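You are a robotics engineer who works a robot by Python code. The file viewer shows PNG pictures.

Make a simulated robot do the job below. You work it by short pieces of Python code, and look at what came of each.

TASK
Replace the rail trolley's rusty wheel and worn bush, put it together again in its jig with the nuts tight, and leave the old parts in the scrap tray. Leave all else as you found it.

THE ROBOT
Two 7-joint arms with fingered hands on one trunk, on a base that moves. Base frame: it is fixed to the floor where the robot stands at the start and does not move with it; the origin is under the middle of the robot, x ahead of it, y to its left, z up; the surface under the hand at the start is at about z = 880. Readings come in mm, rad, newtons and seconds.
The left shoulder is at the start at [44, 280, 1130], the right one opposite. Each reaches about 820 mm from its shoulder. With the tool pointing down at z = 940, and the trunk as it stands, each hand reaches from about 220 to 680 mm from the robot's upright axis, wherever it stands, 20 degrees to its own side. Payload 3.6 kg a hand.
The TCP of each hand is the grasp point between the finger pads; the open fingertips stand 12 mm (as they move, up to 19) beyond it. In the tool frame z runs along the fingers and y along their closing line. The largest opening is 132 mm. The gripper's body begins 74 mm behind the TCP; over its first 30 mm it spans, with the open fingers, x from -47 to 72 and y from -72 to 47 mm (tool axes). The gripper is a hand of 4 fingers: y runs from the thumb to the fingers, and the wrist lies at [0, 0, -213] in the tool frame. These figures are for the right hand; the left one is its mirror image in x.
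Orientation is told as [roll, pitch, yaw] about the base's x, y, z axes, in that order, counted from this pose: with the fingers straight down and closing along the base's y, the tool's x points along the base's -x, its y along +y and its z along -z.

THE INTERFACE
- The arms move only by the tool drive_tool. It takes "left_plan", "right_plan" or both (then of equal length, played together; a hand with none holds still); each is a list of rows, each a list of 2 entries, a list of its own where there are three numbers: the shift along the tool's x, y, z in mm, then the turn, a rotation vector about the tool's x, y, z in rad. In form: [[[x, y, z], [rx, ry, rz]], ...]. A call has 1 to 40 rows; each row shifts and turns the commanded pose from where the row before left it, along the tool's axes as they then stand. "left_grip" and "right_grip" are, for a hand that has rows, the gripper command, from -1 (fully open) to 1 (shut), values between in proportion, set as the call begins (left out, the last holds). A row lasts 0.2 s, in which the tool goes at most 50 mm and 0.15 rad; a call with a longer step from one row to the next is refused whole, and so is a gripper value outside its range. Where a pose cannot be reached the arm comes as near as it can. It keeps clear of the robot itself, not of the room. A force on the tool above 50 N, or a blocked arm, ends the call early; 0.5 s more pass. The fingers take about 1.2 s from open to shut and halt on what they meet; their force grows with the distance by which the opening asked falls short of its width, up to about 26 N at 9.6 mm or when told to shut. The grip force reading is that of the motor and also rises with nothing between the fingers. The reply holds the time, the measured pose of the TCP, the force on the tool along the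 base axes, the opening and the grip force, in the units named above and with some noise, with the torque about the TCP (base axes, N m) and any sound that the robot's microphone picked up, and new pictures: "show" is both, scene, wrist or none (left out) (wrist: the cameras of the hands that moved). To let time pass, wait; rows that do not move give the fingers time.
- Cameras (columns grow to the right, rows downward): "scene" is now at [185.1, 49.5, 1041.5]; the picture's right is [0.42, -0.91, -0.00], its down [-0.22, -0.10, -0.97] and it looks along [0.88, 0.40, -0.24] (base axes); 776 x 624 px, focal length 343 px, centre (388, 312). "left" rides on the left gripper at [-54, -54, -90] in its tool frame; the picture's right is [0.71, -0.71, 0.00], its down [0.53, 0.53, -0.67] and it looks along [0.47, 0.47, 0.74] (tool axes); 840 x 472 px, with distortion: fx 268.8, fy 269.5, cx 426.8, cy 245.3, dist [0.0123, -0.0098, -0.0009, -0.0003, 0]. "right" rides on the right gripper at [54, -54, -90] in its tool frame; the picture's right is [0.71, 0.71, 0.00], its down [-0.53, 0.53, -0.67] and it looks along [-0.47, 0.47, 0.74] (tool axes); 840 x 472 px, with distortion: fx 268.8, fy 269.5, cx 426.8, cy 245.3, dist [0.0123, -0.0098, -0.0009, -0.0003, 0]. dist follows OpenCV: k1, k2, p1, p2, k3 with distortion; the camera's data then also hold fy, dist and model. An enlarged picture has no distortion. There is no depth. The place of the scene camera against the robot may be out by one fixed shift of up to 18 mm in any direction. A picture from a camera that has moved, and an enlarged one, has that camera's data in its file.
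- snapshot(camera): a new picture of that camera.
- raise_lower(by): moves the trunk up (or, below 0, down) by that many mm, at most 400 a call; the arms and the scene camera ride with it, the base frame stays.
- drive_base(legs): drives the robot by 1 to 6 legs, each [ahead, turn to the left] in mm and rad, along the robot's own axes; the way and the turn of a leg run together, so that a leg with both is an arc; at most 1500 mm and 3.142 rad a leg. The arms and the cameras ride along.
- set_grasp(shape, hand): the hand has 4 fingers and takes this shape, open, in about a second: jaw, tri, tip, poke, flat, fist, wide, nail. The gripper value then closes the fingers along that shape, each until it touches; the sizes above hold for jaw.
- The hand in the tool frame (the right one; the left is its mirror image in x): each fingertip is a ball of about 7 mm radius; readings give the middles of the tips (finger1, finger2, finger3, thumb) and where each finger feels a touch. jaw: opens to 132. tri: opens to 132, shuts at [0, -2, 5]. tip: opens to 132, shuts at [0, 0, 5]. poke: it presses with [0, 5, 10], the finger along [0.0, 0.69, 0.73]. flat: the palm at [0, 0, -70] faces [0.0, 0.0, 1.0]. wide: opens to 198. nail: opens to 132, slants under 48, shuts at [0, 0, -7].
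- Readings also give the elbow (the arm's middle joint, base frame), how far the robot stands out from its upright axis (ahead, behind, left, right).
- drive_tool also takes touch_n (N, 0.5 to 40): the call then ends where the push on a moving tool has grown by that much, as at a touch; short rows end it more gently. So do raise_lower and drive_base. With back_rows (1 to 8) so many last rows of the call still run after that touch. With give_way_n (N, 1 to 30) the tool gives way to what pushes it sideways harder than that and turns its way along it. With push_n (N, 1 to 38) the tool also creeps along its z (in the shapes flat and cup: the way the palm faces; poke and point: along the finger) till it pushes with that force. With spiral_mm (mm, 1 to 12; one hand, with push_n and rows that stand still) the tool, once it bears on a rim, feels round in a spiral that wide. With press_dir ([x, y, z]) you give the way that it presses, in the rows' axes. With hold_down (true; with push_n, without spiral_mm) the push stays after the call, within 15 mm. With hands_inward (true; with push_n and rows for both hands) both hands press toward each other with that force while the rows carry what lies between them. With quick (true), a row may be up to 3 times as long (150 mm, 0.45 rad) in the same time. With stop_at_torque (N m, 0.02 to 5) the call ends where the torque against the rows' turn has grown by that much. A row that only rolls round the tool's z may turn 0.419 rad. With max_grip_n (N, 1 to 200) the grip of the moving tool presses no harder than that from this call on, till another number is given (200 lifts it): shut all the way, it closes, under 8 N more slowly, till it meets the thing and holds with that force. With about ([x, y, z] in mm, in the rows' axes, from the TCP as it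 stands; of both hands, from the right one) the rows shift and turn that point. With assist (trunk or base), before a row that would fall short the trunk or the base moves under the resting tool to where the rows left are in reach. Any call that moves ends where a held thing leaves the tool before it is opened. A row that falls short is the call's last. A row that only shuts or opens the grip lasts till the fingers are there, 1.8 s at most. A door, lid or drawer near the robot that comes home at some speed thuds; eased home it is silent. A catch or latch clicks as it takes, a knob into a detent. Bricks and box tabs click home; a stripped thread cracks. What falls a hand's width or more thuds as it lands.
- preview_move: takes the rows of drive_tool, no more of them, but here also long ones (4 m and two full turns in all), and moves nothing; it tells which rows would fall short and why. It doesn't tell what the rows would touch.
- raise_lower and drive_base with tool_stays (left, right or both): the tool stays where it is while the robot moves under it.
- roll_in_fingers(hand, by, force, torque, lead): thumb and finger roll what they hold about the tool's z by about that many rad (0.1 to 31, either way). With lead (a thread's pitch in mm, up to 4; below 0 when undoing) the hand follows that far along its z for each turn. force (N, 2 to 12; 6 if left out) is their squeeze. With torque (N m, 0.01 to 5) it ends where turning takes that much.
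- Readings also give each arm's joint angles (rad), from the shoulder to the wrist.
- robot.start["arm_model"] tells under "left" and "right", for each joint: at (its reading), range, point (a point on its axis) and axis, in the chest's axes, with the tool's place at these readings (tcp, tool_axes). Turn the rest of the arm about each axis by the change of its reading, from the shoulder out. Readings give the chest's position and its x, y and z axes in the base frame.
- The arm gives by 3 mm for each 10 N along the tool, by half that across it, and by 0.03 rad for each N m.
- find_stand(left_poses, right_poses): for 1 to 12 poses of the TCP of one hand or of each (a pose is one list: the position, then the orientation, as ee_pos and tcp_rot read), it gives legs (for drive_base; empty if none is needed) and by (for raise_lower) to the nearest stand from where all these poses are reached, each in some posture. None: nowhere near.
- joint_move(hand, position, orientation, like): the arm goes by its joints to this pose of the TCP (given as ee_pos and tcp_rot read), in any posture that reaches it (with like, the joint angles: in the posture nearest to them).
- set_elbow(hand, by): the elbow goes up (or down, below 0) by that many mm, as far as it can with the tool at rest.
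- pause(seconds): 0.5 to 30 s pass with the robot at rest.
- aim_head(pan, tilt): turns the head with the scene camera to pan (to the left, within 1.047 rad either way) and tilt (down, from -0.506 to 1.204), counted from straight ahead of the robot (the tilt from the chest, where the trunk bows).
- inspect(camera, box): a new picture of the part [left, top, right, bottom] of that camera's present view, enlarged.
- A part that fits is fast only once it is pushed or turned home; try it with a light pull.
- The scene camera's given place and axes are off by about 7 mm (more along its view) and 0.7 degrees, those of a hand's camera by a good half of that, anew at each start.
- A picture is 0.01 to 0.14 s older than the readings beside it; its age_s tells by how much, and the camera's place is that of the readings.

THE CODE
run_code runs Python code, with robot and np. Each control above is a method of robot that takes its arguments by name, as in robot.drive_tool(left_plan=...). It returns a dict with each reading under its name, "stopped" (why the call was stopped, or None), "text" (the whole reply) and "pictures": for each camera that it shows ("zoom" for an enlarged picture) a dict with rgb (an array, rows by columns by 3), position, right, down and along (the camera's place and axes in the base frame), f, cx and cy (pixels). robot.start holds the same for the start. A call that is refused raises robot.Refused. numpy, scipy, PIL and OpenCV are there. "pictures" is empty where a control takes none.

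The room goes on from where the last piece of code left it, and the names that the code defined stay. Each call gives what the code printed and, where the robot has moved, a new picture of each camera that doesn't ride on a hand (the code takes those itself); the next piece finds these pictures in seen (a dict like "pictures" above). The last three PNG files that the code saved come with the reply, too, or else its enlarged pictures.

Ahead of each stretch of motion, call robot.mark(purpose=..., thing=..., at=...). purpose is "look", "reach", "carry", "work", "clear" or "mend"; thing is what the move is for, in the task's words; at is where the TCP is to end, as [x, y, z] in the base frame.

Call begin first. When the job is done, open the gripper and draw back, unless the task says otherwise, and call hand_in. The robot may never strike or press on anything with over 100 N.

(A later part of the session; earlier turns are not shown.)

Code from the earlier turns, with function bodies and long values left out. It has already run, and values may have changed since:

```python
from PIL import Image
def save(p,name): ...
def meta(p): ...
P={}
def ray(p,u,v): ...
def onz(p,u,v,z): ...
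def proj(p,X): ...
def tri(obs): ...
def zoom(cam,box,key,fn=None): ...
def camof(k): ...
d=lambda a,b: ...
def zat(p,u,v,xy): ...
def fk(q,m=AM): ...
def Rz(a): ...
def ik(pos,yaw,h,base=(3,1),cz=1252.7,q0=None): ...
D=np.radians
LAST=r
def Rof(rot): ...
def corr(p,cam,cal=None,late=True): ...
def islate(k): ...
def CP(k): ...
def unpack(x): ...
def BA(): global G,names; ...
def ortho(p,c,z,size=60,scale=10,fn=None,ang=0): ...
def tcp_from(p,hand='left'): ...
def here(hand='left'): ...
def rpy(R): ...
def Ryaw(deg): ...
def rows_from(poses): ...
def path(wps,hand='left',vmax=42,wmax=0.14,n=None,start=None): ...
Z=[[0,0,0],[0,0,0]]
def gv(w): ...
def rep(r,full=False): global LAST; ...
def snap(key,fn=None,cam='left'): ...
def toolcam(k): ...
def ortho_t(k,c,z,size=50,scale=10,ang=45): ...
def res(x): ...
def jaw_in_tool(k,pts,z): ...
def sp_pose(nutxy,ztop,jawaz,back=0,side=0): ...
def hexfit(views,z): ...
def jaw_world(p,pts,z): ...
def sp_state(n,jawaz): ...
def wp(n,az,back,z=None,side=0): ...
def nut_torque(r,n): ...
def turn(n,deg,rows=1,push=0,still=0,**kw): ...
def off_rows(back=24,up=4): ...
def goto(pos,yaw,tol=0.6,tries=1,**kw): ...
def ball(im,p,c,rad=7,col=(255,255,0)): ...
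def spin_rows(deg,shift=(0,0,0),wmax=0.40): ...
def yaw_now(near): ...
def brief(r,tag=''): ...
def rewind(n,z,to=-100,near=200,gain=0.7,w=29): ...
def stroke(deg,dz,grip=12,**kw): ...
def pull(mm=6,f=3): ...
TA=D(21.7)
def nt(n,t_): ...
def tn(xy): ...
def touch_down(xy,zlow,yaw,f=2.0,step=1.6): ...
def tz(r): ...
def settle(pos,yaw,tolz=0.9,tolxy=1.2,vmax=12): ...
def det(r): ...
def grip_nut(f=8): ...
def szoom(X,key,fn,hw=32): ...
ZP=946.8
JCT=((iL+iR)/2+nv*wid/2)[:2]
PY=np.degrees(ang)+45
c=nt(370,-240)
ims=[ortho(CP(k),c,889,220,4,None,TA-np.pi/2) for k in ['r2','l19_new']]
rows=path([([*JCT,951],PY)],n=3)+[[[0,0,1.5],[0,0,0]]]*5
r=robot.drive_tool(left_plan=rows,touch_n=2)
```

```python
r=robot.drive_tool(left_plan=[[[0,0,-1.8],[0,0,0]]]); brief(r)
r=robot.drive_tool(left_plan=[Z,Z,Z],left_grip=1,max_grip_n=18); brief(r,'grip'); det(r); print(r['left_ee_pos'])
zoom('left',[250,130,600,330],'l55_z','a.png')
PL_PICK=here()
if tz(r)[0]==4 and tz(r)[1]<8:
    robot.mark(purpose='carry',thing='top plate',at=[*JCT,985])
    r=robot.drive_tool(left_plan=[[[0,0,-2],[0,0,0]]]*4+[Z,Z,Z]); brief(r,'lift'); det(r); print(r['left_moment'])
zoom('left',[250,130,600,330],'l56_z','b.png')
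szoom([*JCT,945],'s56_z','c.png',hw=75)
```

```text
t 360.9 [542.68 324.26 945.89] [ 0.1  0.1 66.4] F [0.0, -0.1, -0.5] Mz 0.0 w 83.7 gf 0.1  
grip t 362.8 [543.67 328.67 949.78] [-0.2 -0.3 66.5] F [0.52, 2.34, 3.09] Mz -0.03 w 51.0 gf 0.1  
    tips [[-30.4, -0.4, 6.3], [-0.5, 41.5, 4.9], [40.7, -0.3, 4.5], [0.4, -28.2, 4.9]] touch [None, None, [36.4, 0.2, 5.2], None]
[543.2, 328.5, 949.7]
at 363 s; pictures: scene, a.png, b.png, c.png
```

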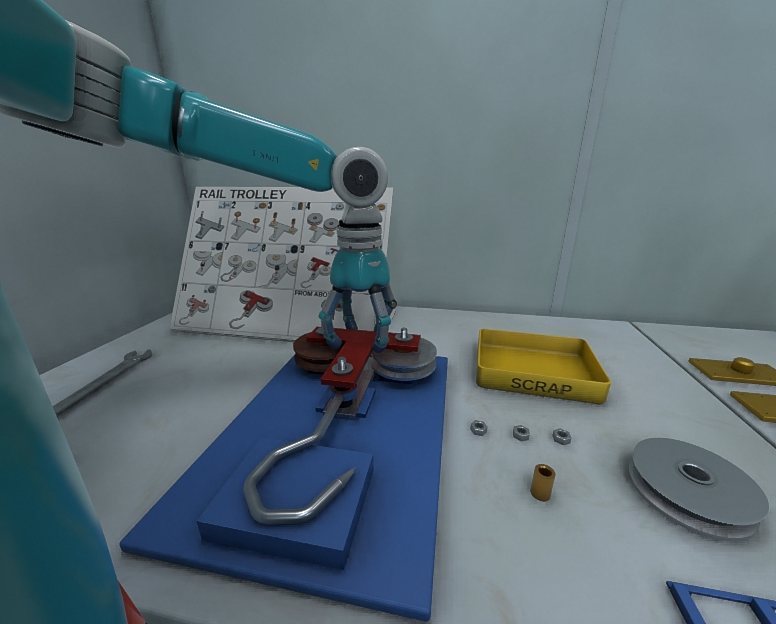

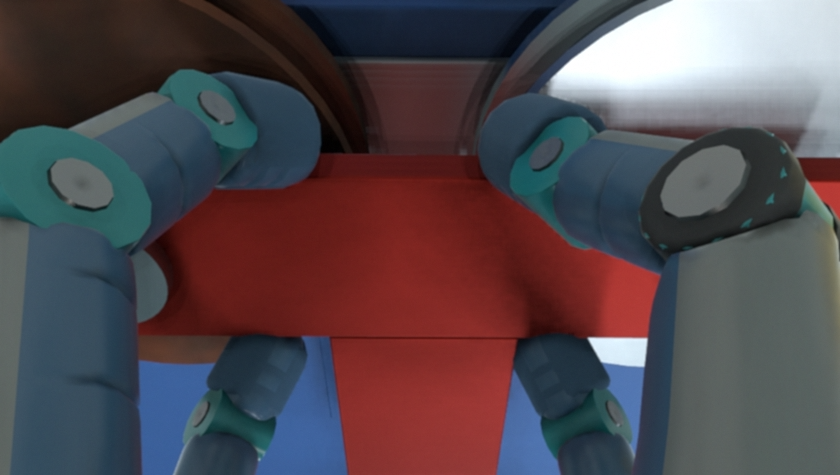

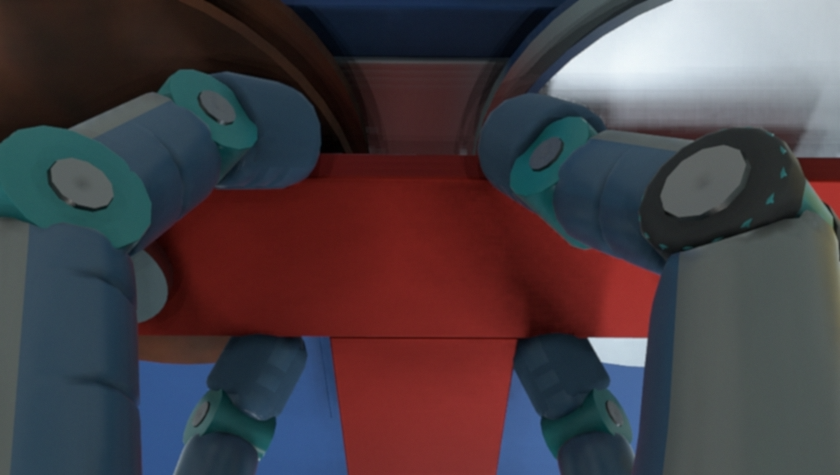

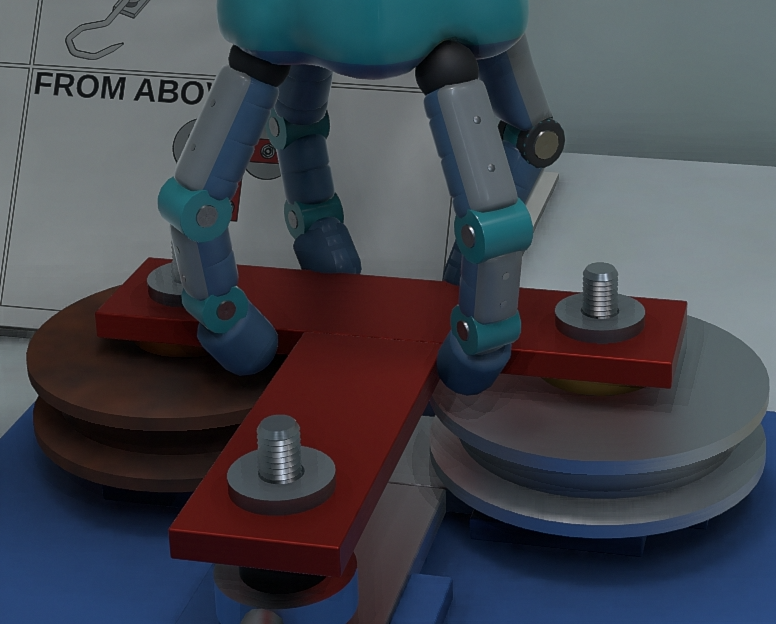

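```python
print(r['left_force'],r['left_moment'])
for i in range(2):
    r=robot.pause(seconds=0.5); brief(r); det(r); print(r['left_force'],r['left_moment'],r['left_ee_pos'])
```

```text
[2.2, 5.9, 4.3] [-0.31, 0.16, -0.03]
 t 363.4 [544.67 333.67 948.87] [-0.3 -0.7 66.4] F [5.49, 13.76, 9.2] Mz -0.09 w 45.6 gf 0.0  
    tips [[-24.0, -0.4, 6.0], [0.3, 48.3, 5.6], [46.1, 0.4, 5.6], [1.0, -21.3, 6.3]] touch [None, None, None, [1.8, -19.5, 5.8]]
[7.2, 13.0, 6.1] [-0.35, 0.16, -0.09] [544.2, 334.0, 948.9]
 t 363.9 [551.09 322.05 948.57] [-1.2 -0.2 65.8] F [13.13, 5.91, 5.58] Mz -0.43 w 46.8 gf 8.5  
    tips [[-18.7, 0.5, 5.5], [-0.3, 48.4, 5.2], [50.4, 0.4, 5.5], [0.9, -23.4, 5.6]] touch None
[21.7, -2.7, 2.1] [-0.25, -0.62, -0.43] [548.6, 324.4, 948.8]
at 364 s; pictures: scene
```

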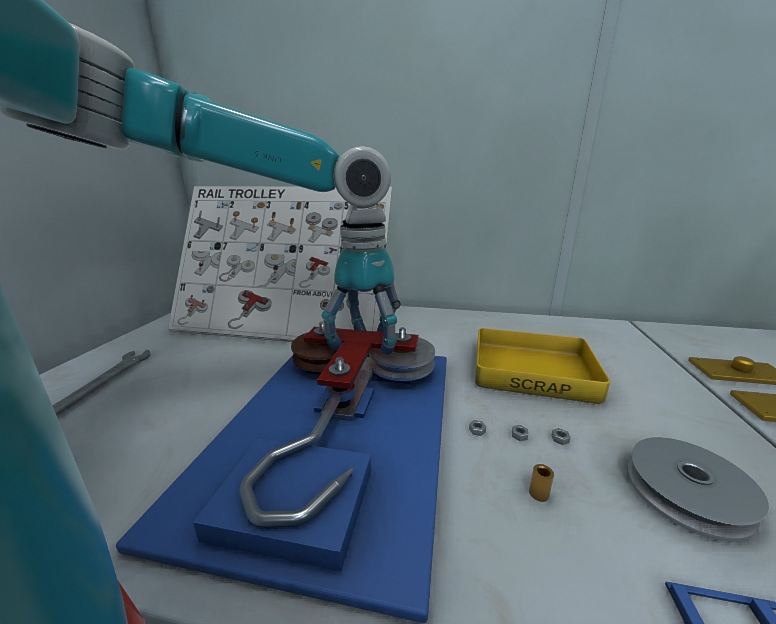

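```python
r=robot.drive_tool(left_plan=[Z,Z],left_grip=gv(88)); brief(r); det(r); print(r['left_force'])
szoom([*JCT,945],'s57_z','c.png',hw=75)
```

```text
t 367.1 [549.2  323.46 952.9 ] [-1.2 -0.1 65.7] F [0.02, 0.84, 4.35] Mz -0.03 w 89.0 gf 0.0  
    tips [[-51.5, 0.0, 6.5], [-0.2, 51.0, 5.1], [51.5, -0.3, 5.0], [0.7, -51.2, 5.1]] touch None
[0.3, -0.7, 0.1]
at 367 s; pictures: scene, c.png
```

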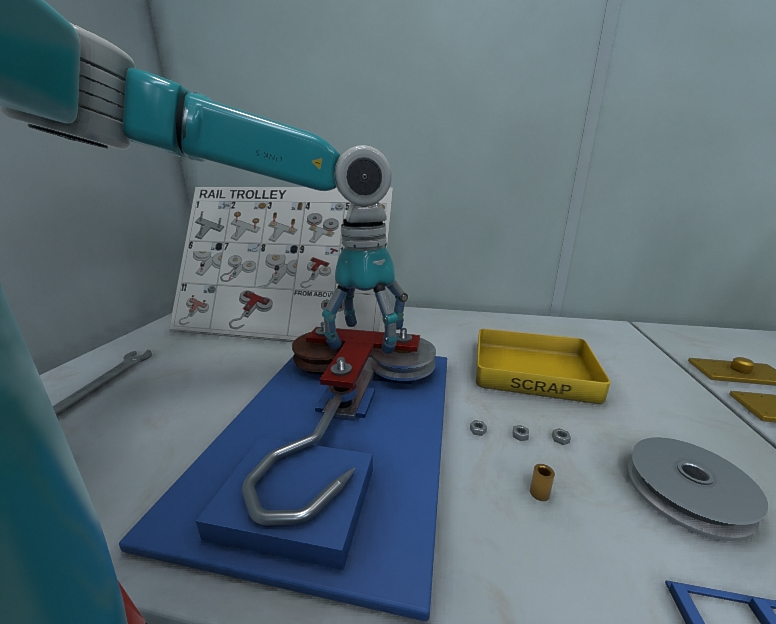

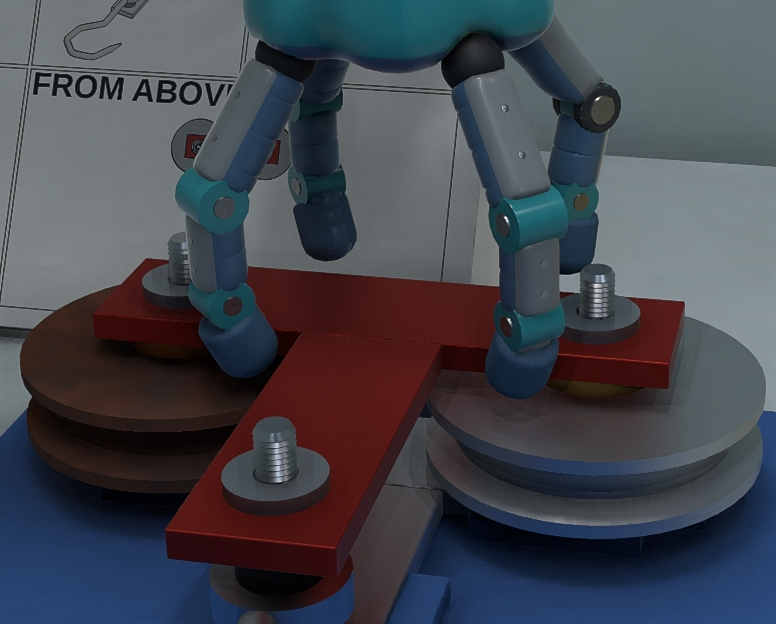

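```python
PA=21.3; nv=np.array([np.cos(D(PA)),np.sin(D(PA))]); tv=np.array([-nv[1],nv[0]])
PG=JCT-30.5*nv
RK=nt(350.5,427); print(PG,RK)
pl=path([([*PG,990],PA),([380,420,995],PA),([*RK,930],PA),([*RK,897],PA)])
print(robot.preview_move(left_plan=pl)['text'])
q0=np.array(r['left_joint angles'])
for pos in ([*PG,990],[380,420,995],[260,490,970],[*RK,930],[*RK,897]):
    q0,e,el,dd=ik(pos,D(PA),-0.379,(6.5,13.4),cz=1257,q0=q0); print(q0,round(e,1),el.round(),round(dd))
```

```text
[512.13 314.85] [167.78 526.34]
every row is in reach
left fingertips at the last pose, as now bent (base frame): [[203.0, 543.0, 892.0], [137.0, 572.0, 895.0], [109.0, 505.0, 895.0], [175.0, 477.0, 893.0]]
[ 0.49  1.56 -0.68  1.96 -1.63  1.36 -0.28] 0.0 [ 318.  521. 1263.] 382
[ 1.88  2.32 -2.35  2.3  -1.72  1.2  -0.52] 0.0 [ 155.  566. 1317.] 298
[ 1.18  2.56 -2.18  2.4  -1.74  0.75 -0.82] 0.0 [  70.  536. 1397.] 273
[ 1.03  2.56 -2.48  2.31 -1.91  0.37 -0.92] 0.0 [  68.  526. 1414.] 295
[ 0.92  2.29 -2.56  2.26 -2.66  0.18 -0.05] 0.0 [ 145.  545. 1398.] 309
at 367 s; pictures: scene
```

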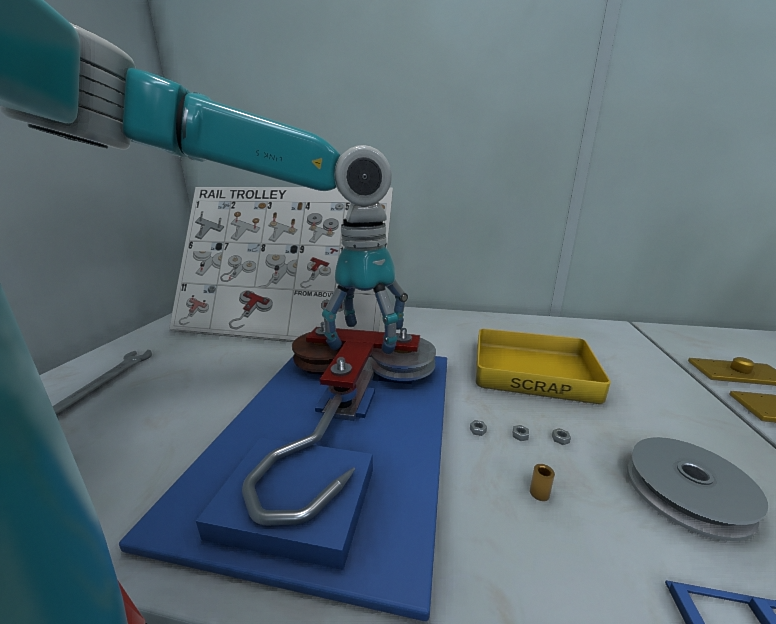

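```python
robot.mark(purpose='mend',thing='grip the top plate across its stem',at=[*PG,947])
t,R=here()
r=robot.drive_tool(left_plan=path([([t[0]-2,t[1],975],62),([*(PG+8*nv),990],45)],vmax=20)); brief(r)
r=robot.set_grasp(shape='tip',hand='left')
r=robot.drive_tool(left_plan=path([([*PG,978],PA)],vmax=10,wmax=0.1)+[Z,Z],left_grip=gv(58)); brief(r); det(r)
snap('l58','a.png')
zoom('left',[260,20,620,320],'l58_z','b.png')
```

```text
t 368.6 [513.44 319.29 984.89] [ 1.3  0.1 45.4] F [0.0, 0.6, 0.0] Mz -0.02 w 89.0 gf 0.1  
 t 371.8 [509.77 315.4  975.1 ] [-0.3  0.4 21.6] F [-0.06, -0.03, 0.49] Mz 0.05 w 58.6 gf 0.0  
    tips [[-94.7, 0.4, -7.6], [-0.4, 34.3, 4.4], [96.1, -0.2, -9.1], [0.3, -36.5, 4.8]] touch None
at 372 s; pictures: scene, a.png, b.png
```

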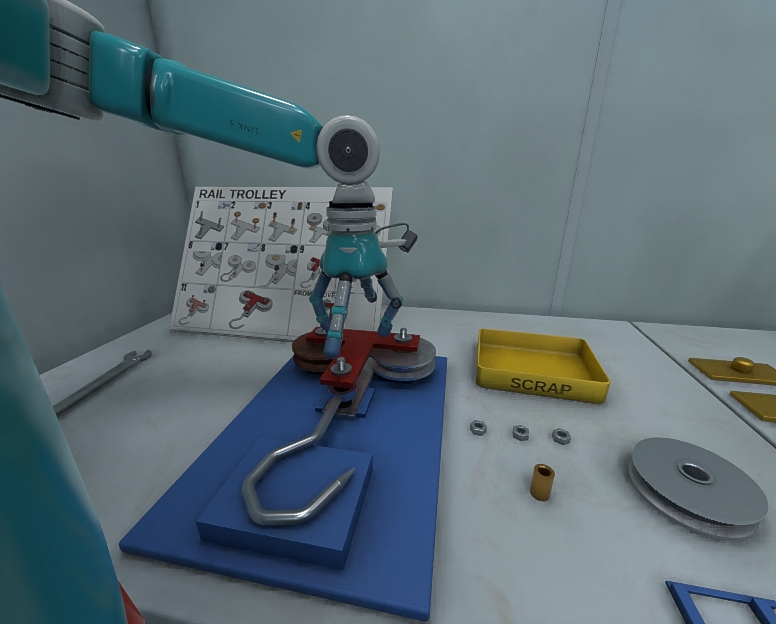

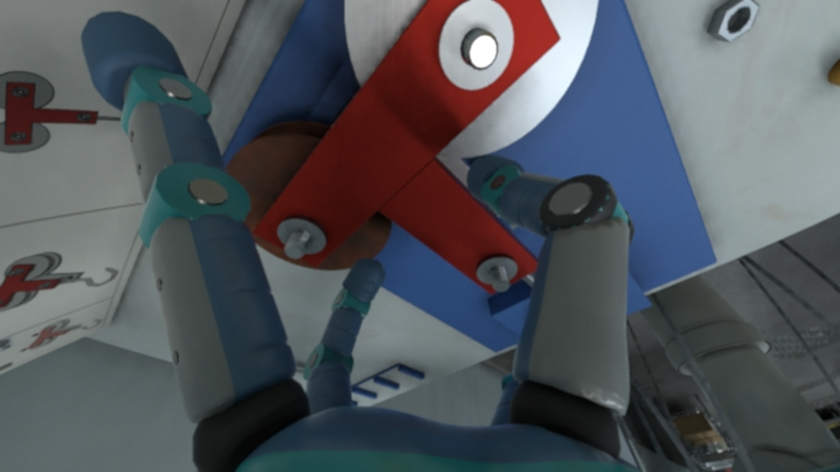

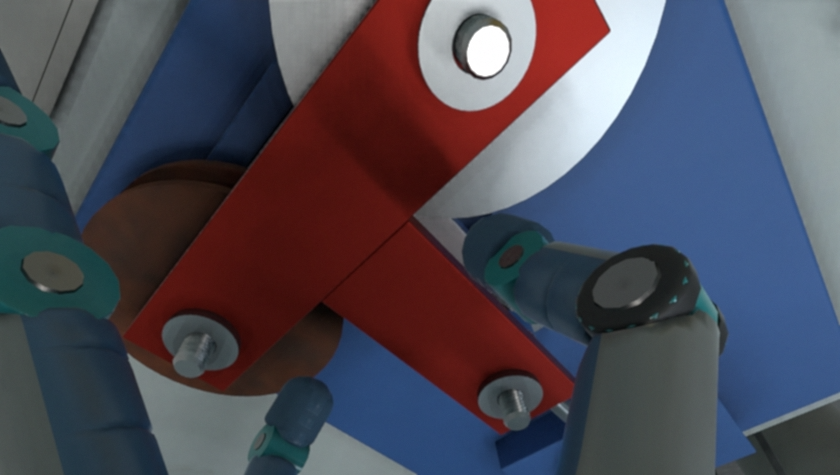

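```python
p=CP('l58_z'); iL,iR=onz(p,322,302,ZP),onz(p,410,220,ZP)
ST={n:onz(p,u,v,963.7) for n,(u,v) in dict(R=(488,52),L=(188,368),C=(517,421)).items()}; print(iL,iR,ST)
PG=((iL+iR)/2)[:2]-11*nv; print(PG)
robot.mark(purpose='reach',thing='top plate',at=[*PG,947])
r=settle([*PG,947.2],PA,tolz=0.8,tolxy=0.8); det(r)
r=robot.drive_tool(left_plan=[Z,Z,Z],left_grip=1,max_grip_n=20); brief(r,'grip'); det(r); print(r['left_ee_pos'],r['left_force'])
zoom('left',[260,20,620,320],'l59_z','a.png')
szoom([*PG,945],'s59_z','c.png',hw=75)
```

```text
[513.82 337.52 946.8 ] [528.32 300.25 946.8 ] {'R': array([560.91, 271.34, 963.7 ]), 'L': array([518.43, 381.67, 963.7 ]), 'C': array([448.22, 291.25, 963.7 ])}
[510.82 314.89]
at t 373.8 [511.13 314.77 947.32] [-0.2 -0.1 21.1] F [0.1, -0.1, -0.1] Mz -0.02 w 58.7 gf 0.1  
    tips [[-93.4, -0.4, -6.0], [-0.4, 34.3, 4.4], [96.1, -0.2, -9.1], [0.3, -36.5, 4.8]] touch None
grip t 375.7 [510.94 313.67 949.68] [ 0.1 -0.  21.1] F [0.13, -0.92, 3.12] Mz -0.02 w 28.5 gf 11.0  
    tips [[-91.9, 0.1, -5.7], [0.4, 24.4, 6.4], [96.1, -0.2, -9.1], [0.4, -23.7, 6.4]] touch None
[510.7, 312.8, 950.8] [-0.9, -1.0, 10.1]
at 376 s; pictures: scene, a.png, c.png
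```

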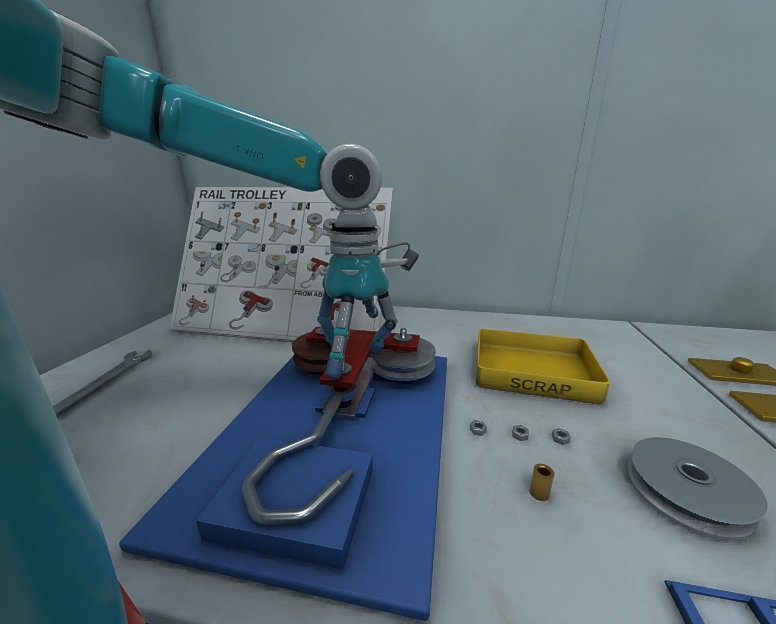

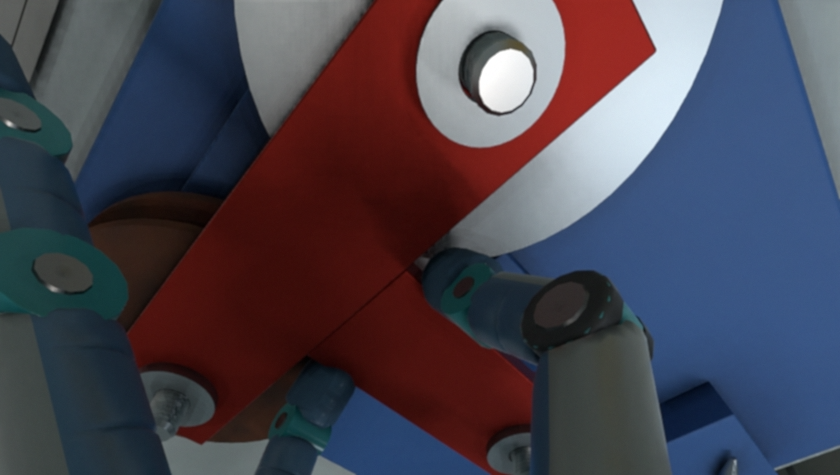

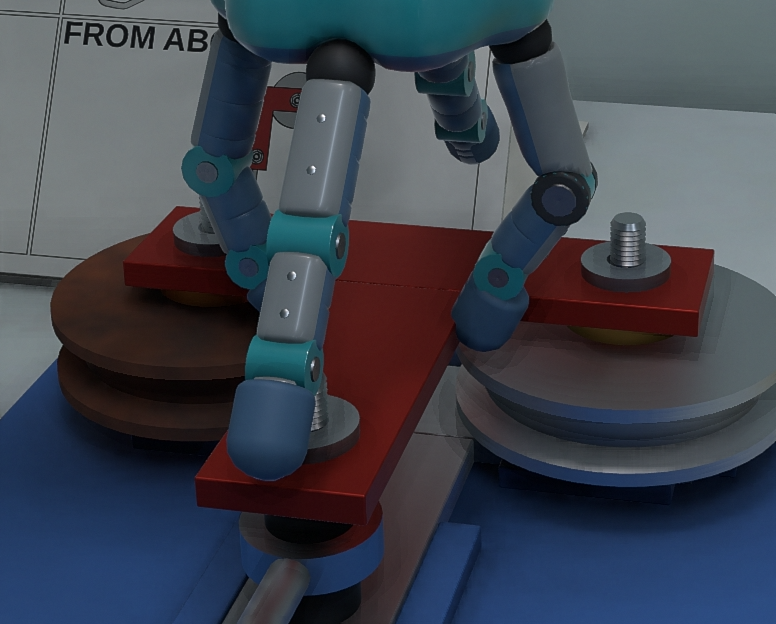

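```python
r=robot.pause(seconds=0.5); brief(r); det(r); print(r['left_ee_pos'],r['left_force'],r['left_moment'])
zoom('left',[340,150,540,300],'l60_z','a.png')
szoom([*PG,945],'s60_z','c.png',hw=45)
```

```text
t 376.5 [511.72 312.32 955.05] [-0.  -0.4 21.1] F [-1.19, -0.96, 13.79] Mz 0.0 w 11.3 gf 20.3 stopped (left hand): the force on the tool passed its limit at 71 N (the readings are from after the stop); the commanded pose is now the measured one 
    tips [[-86.9, 0.2, -0.5], [-0.4, 3.4, -3.1], [87.5, 0.1, -2.1], [0.6, -2.6, -0.7]] touch None
[511.4, 313.2, 954.1] [0.2, 0.0, 0.4] [-0.02, -0.01, 0.0]
at 376 s; hardest force stop 71 N; pictures: scene, a.png, c.png
```

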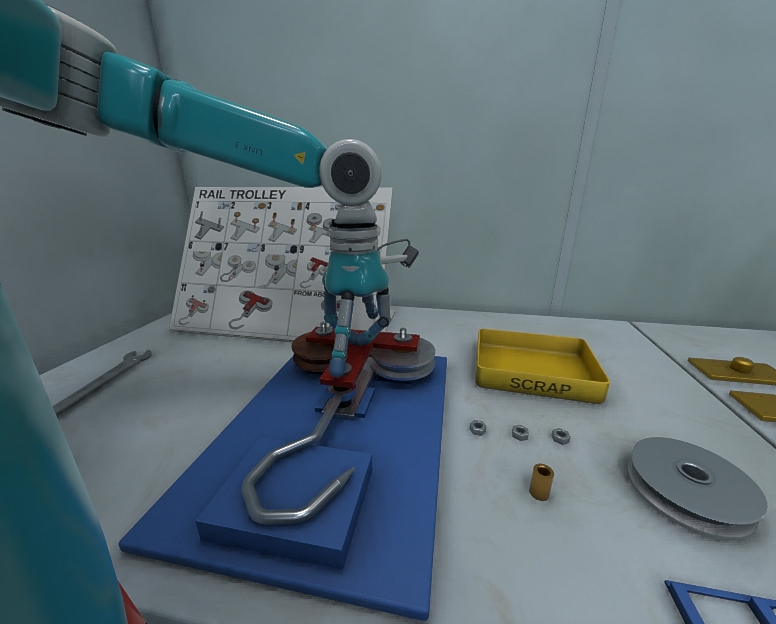

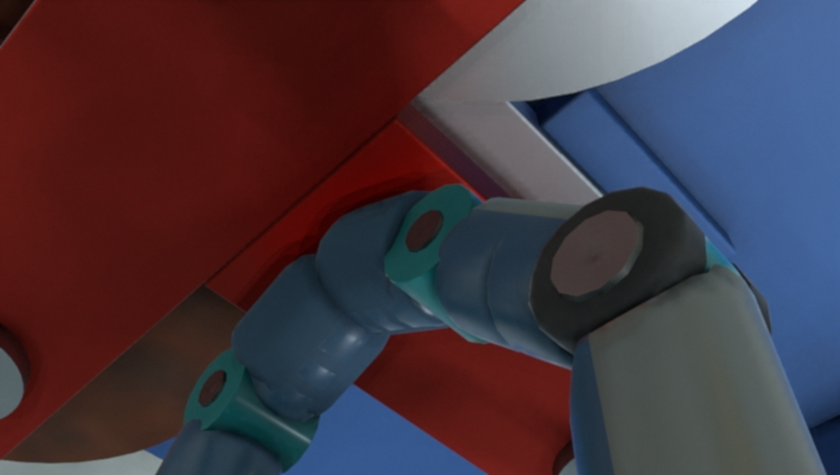

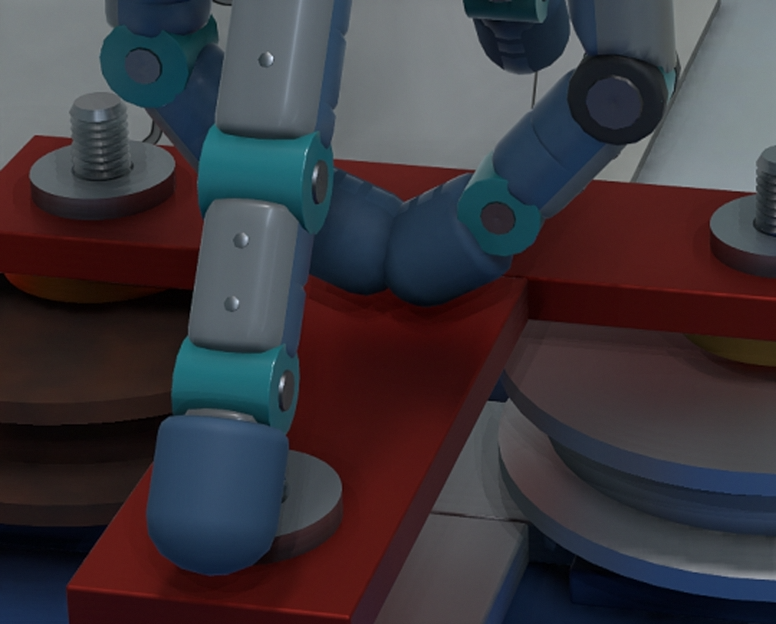

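```python
robot.mark(purpose='mend',thing='grip the top plate with a set opening',at=[*JCT,945])
r=robot.drive_tool(left_plan=[[[0,0,-10],[0,0,0]],[[0,0,-16],[0,0,0]],[[0,0,-8],[0,0,0]]],left_grip=gv(58),max_grip_n=200); brief(r)
r=robot.set_grasp(shape='jaw',hand='left')
r=robot.drive_tool(left_plan=path([([*JCT,975],PY)],vmax=10,wmax=0.13)+[Z],left_grip=gv(82)); brief(r); det(r)
zoom('left',[250,110,600,310],'l61_z','a.png')
szoom([*JCT,945],'s61_z','c.png',hw=75)
```

```text
t 377.5 [510.59 313.61 988.39] [-0.1 -0.4 21.2] F [0.6, -1.1, 0.2] Mz 0.03 w 56.0 gf 0.1  
 t 380.6 [542.38 326.26 974.79] [ 0.3  0.1 66.2] F [-1.8, 0.0, 0.4] Mz 0.02 w 81.8 gf 0.0  
    tips [[-48.1, 0.2, 4.9], [0.2, 47.1, 5.7], [47.5, -0.5, 5.5], [0.5, -48.1, 4.7]] touch None
at 381 s; pictures: scene, a.png, c.png
```

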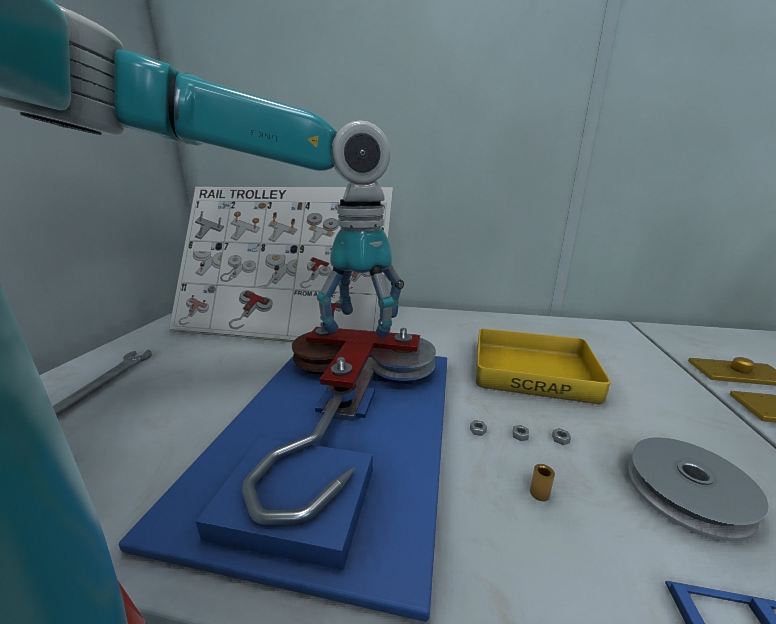

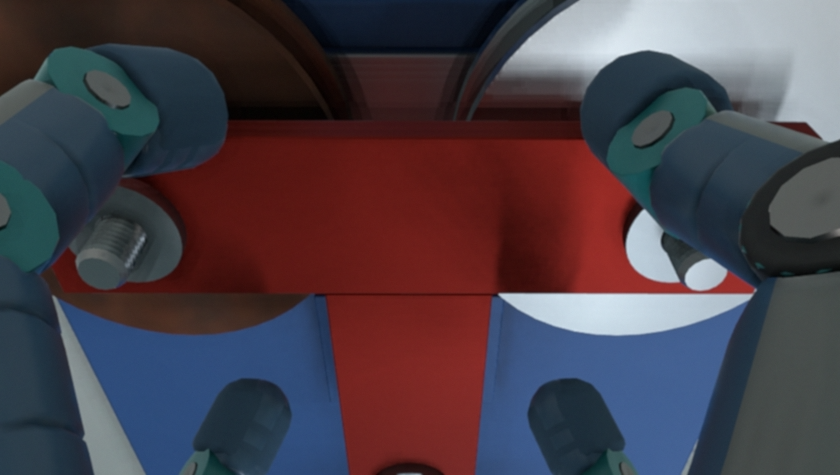

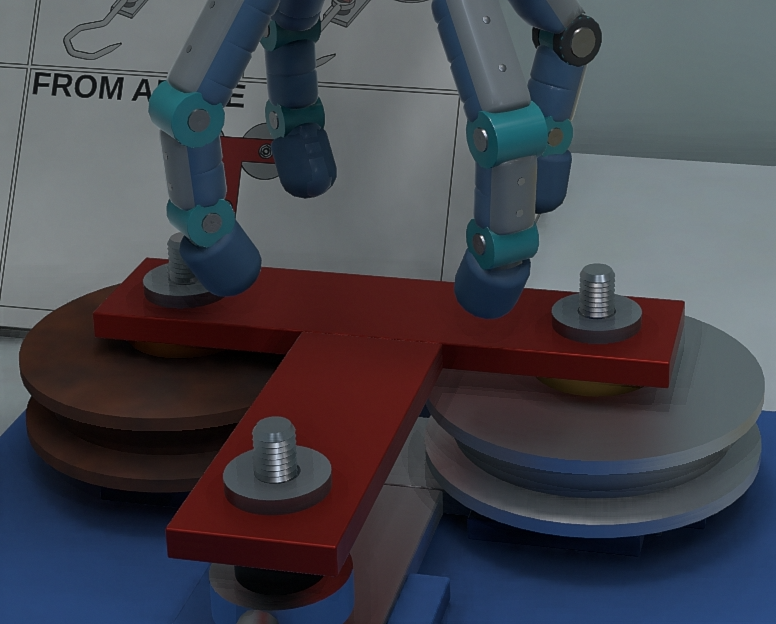

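```python
p=CP('l61_z')
iL,iR=onz(p,326,295,ZP),onz(p,493,295,ZP); b1,b2=onz(p,235,138,ZP),onz(p,575,139.5,ZP)
n3=np.r_[nv,0]; wid=((b1+b2)/2-(iL+iR)/2)@n3; JCT=((iL+iR)/2+n3*wid/2)[:2]; print(JCT,wid)
robot.mark(purpose='reach',thing='top plate',at=[*JCT,945])
r=settle([*JCT,945.0],PY,tolz=0.7,tolxy=0.8)
def close_to(w,lim=6,reopen=82):
    r=robot.drive_tool(left_plan=[Z],left_grip=gv(w)); brief(r,'ask %g'%w); det(r); print('    now',r['left_ee_pos'],r['left_force'])
    if np.linalg.norm(r['left_force'])>lim:
        r2=robot.drive_tool(left_plan=[Z],left_grip=gv(reopen)); brief(r2,'reopened'); return r,False
    return r,True
for w in (59,55.5):
    r,ok=close_to(w,lim=9)
    if not ok: break
zoom('left',[250,130,600,330],'l62_z','a.png')
szoom([*JCT,945],'s62_z','c.png',hw=55)
```

```text
[541.08 326.18] 39.70570376780958
at t 382.5 [540.48 327.07 945.53] [-0.3 -0.1 66.1] F [-1.0, 0.3, -0.3] Mz 0.06 w 81.8 gf 0.1  
ask 59 t 384.1 [540.89 324.82 955.69] [-0.6 -0.1 65.4] F [0.38, -0.36, 3.5] Mz -0.06 w 55.2 gf 4.8 stopped in row 1 (left hand): the force on the tool passed its limit at 61 N (the readings are from after the stop); the commanded pose is now the measured one 
    tips [[-31.6, 0.0, 4.5], [0.4, 33.5, 3.9], [32.2, -0.5, 4.4], [0.2, -29.7, 2.8]] touch [[-30.9, 3.7, 11.4], [-0.2, 32.6, 10.7], [30.7, 0.6, 12.7], [3.0, -31.9, 11.0]]
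    now [540.7, 325.7, 955.9] [-2.8, -1.2, 4.3]
ask 55.5 t 384.8 [541.23 326.95 954.68] [-0.6 -0.1 65.8] F [-3.95, -0.59, 8.54] Mz 0.04 w 55.9 gf 0.1  
    tips [[-34.1, 0.1, 4.9], [0.7, 34.5, 5.4], [35.0, 0.1, 5.2], [-0.4, -34.1, 4.9]] touch None
    now [541.8, 326.7, 954.9] [-1.3, -0.5, 3.6]
at 385 s; hardest force stop 61 N; pictures: scene, a.png, c.png
```

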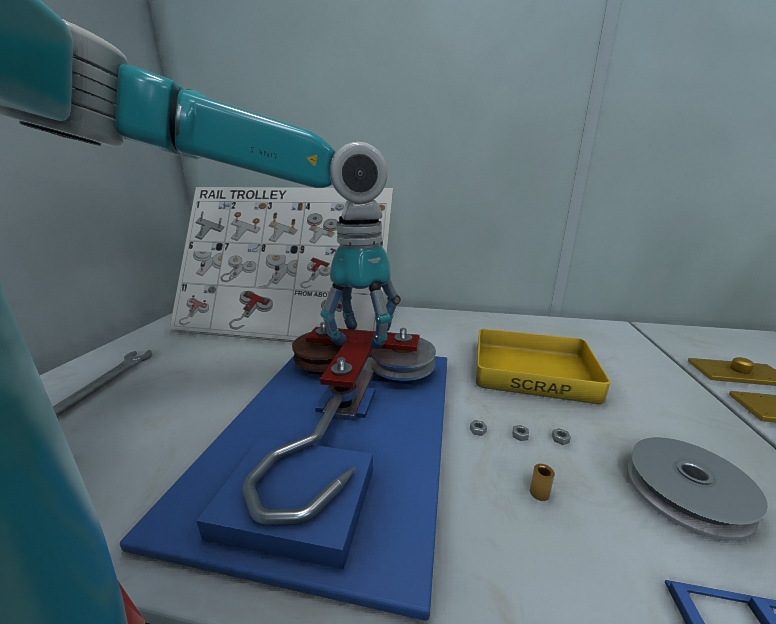

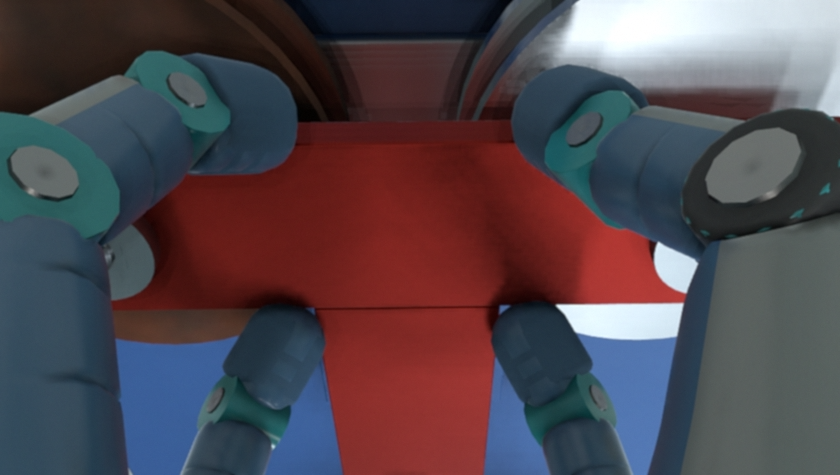

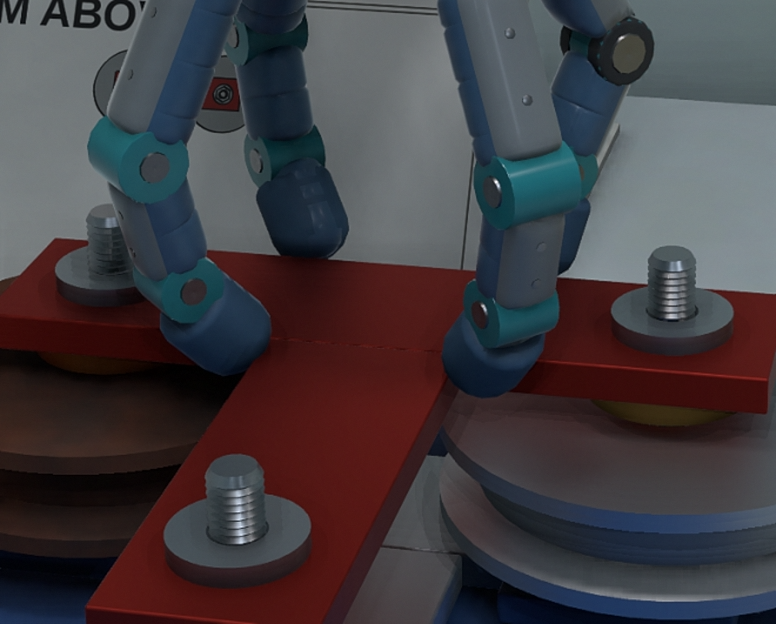

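```python
r=robot.drive_tool(left_plan=[[[0,0,-4],[0,0,0]],Z,Z],left_grip=gv(69)); brief(r); det(r)
r=settle([*JCT,947.3],PY,tolz=0.6,tolxy=0.7,vmax=4); det(r)
zoom('left',[250,130,600,330],'l63_z','a.png')
szoom([*JCT,945],'s63_z','c.png',hw=45)
```

```text
t 385.6 [542.19 325.68 955.75] [-0.7 -0.1 65.8] F [-0.29, 0.2, -0.11] Mz 0.01 w 68.7 gf 0.0  
    tips [[-41.3, -0.6, 5.3], [0.3, 40.9, 5.0], [41.1, -0.1, 5.8], [-0.5, -41.1, 4.7]] touch None
at t 387.6 [540.7  325.62 949.16] [-0.1 -0.  66.2] F [-0.3, 0.1, -0.6] Mz -0.01 w 68.8 gf 0.0  
    tips [[-41.3, -0.6, 5.3], [0.3, 40.9, 5.0], [41.1, -0.1, 5.8], [-0.5, -41.1, 4.7]] touch None
at 388 s; pictures: scene, a.png, c.png
```

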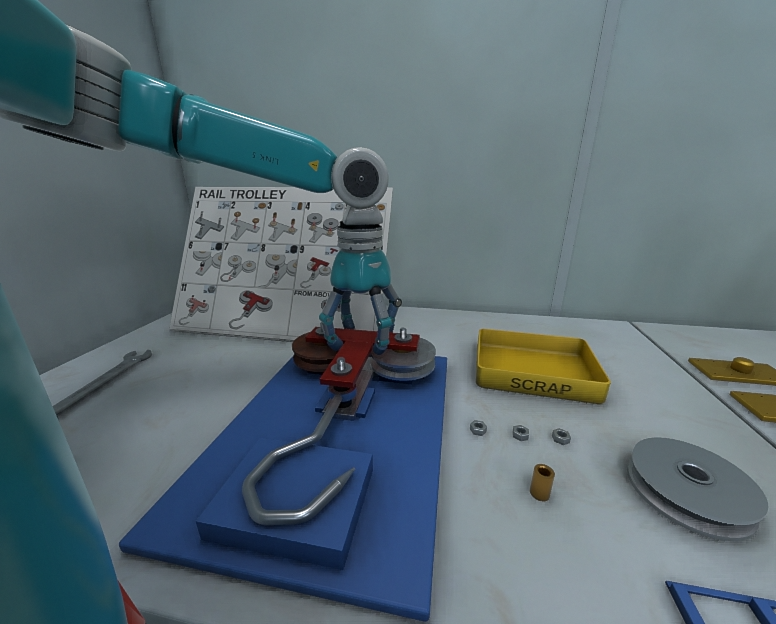

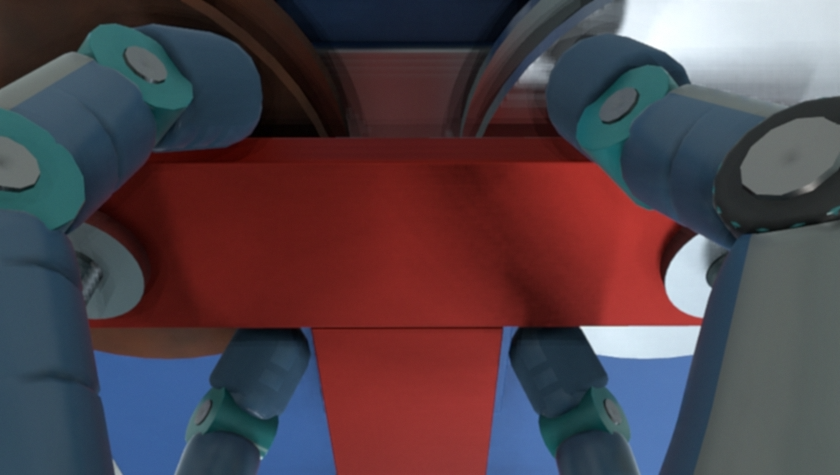

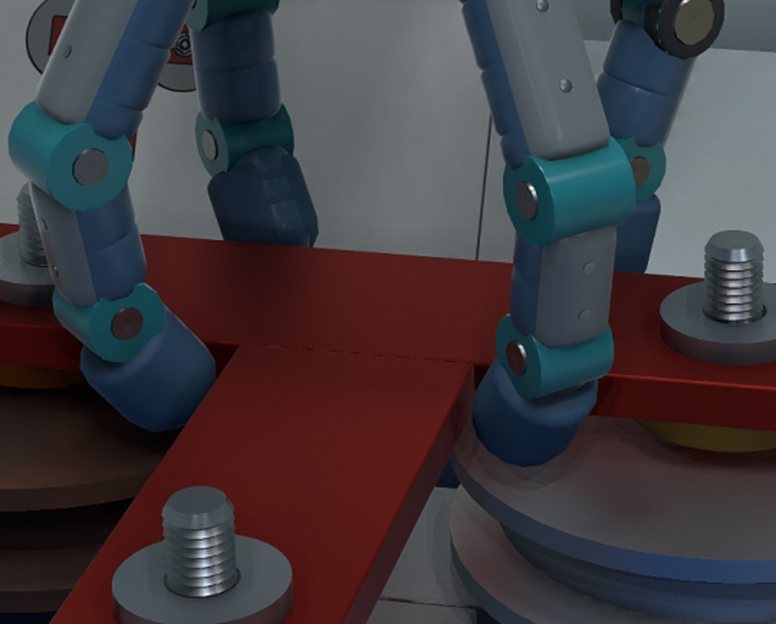

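```python
r=robot.drive_tool(left_plan=[[[0,0,2.3],[0,0,0]],Z]); brief(r)
r=robot.drive_tool(left_plan=[Z],left_grip=gv(50),max_grip_n=6); brief(r,'grip'); det(r); print('    now',r['left_ee_pos'],r['left_force'])
if np.linalg.norm(r['left_force'])>7 or r['stopped']:
    r=robot.drive_tool(left_plan=[Z],left_grip=gv(69)); brief(r,'reopened')
else:
    r=robot.drive_tool(left_plan=[Z,Z]); brief(r,'hold'); det(r); print('    now',r['left_ee_pos'],r['left_force'])
    if np.linalg.norm(r['left_force'])>7 or r['stopped']:
        r=robot.drive_tool(left_plan=[Z],left_grip=gv(69)); brief(r,'reopened')
zoom('left',[250,130,600,330],'l64_z','a.png')
szoom([*JCT,945],'s64_z','c.png',hw=45)
```

```text
t 388.1 [541.77 325.88 945.65] [-0.  -0.  66.2] F [0.0, -0.2, 0.0] Mz -0.01 w 68.8 gf 0.0  
grip t 389.2 [541.34 325.58 955.72] [-0.2 -0.1 66.4] F [-0.64, 1.41, 2.72] Mz 0.01 w 54.5 gf 6.1  
    tips [[-31.4, 0.2, 3.9], [-0.1, 36.1, 5.2], [34.4, -0.2, 5.3], [-0.3, -31.4, 3.9]] touch [None, [2.1, 33.1, 6.5], [32.9, -0.4, 5.7], None]
    now [542.1, 326.6, 951.4] [-2.2, 2.0, 11.5]
reopened t 392.2 [542.55 326.05 956.57] [ 0.1  0.1 65.9] F [-1.41, 0.42, 1.83] Mz 0.0 w 69.1 gf 0.0
at 392 s; pictures: scene, a.png, c.png
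```

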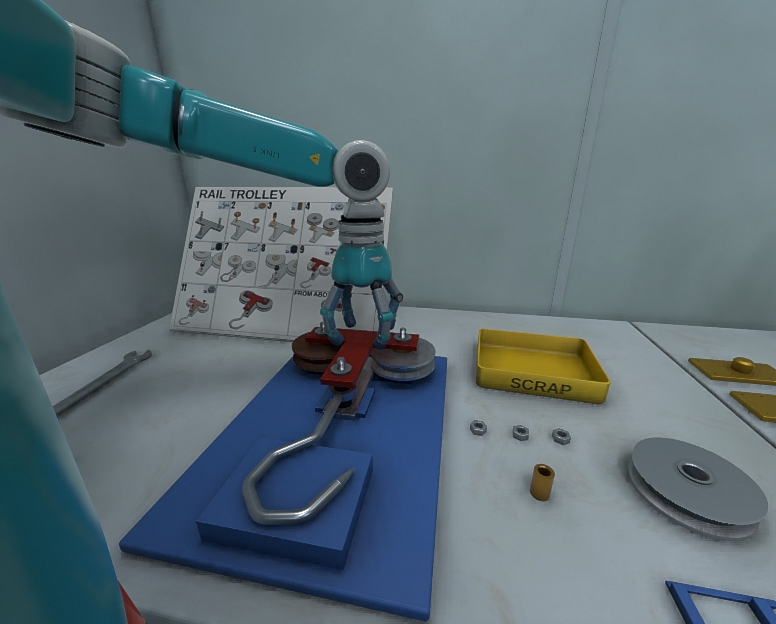

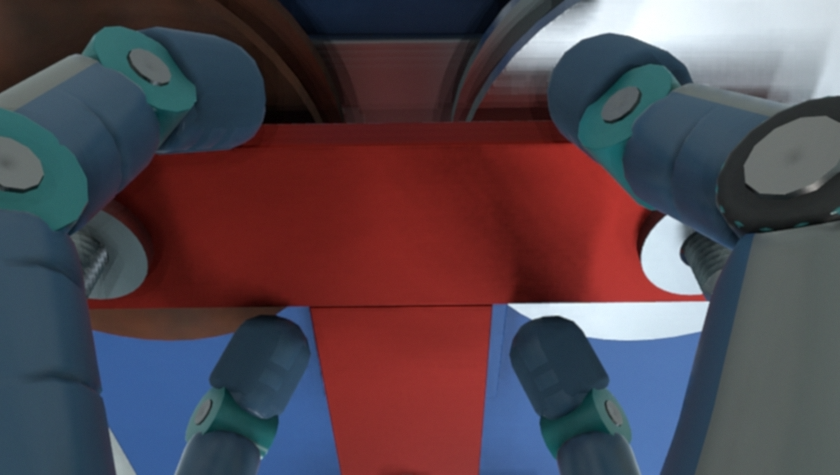

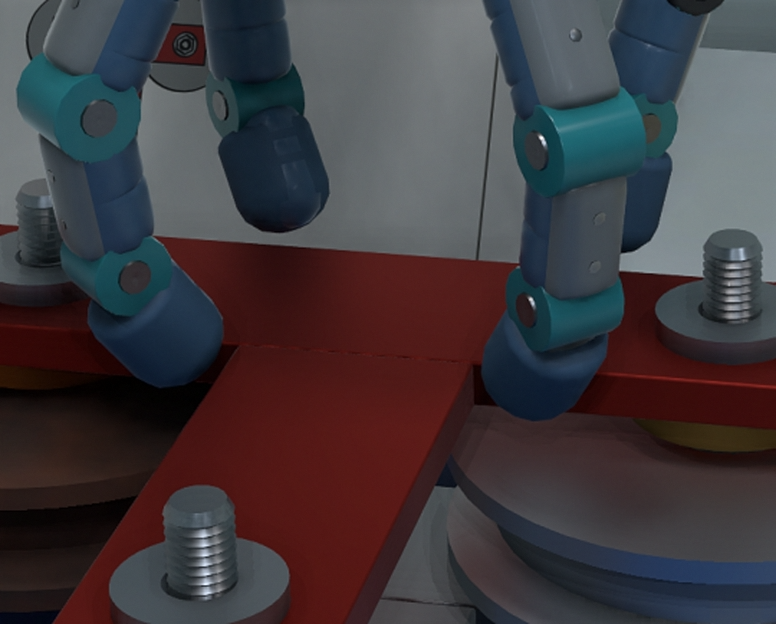

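```python
robot.mark(purpose='mend',thing='feel the top plate edge',at=[*(JCT-4*nv),946.5])
r=settle([*JCT,946.5],PY,tolz=0.8,tolxy=1.0,vmax=5)
t,R=here(); dv=R.T@np.r_[-nv,0]
r=robot.drive_tool(left_plan=[[(dv*1.0).tolist(),[0,0,0]]]*9,touch_n=3); brief(r,'feel'); det(r); print(r['left_force'],r['left_moment'], 'dn',(here()[0][:2]-JCT)@nv)
r=robot.drive_tool(left_plan=[Z,Z,Z]); brief(r,'hold'); det(r)
zoom('left',[250,130,600,330],'l65_z','a.png')
szoom([*JCT,945],'s65_z','c.png',hw=45)
```

```text
at t 395.5 [539.13 328.7  941.01] [ 0.2  0.  67. ] F [-0.2, -0.6, 3.6] Mz 0.0 w 69.7 gf 0.0  
feel t 399.2 [537.78 324.72 943.74] [ 0.   0.  66.9] F [2.2, -0.1, 1.9] Mz -0.03 w 69.8 gf 0.1 stopped in row 7 (left hand): the force on the tool changed by as much as was asked; the commanded pose now lies on the row's line, as far along as the tool got 
    tips [[-42.1, 0.1, 4.7], [0.0, 42.6, 5.0], [42.2, 0.4, 4.5], [-0.1, -41.8, 5.4]] touch [None, None, [42.7, -1.5, 12.6], None]
[2.2, -0.1, 1.9] [0.02, 0.08, -0.03] dn -3.5994875620608053
hold t 399.9 [536.83 326.07 942.72] [ 0.1  0.  66.8] F [2.33, -1.12, 2.4] Mz -0.05 w 69.7 gf 0.1  
    tips [[-42.1, 0.1, 4.7], [0.2, 41.2, 5.3], [42.2, 0.4, 4.5], [-0.1, -41.8, 5.4]] touch [[-42.1, 0.3, 11.8], [-1.9, 41.9, 12.4], [42.0, -1.7, 13.5], None]
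at 402 s; pictures: scene, a.png, c.png
```

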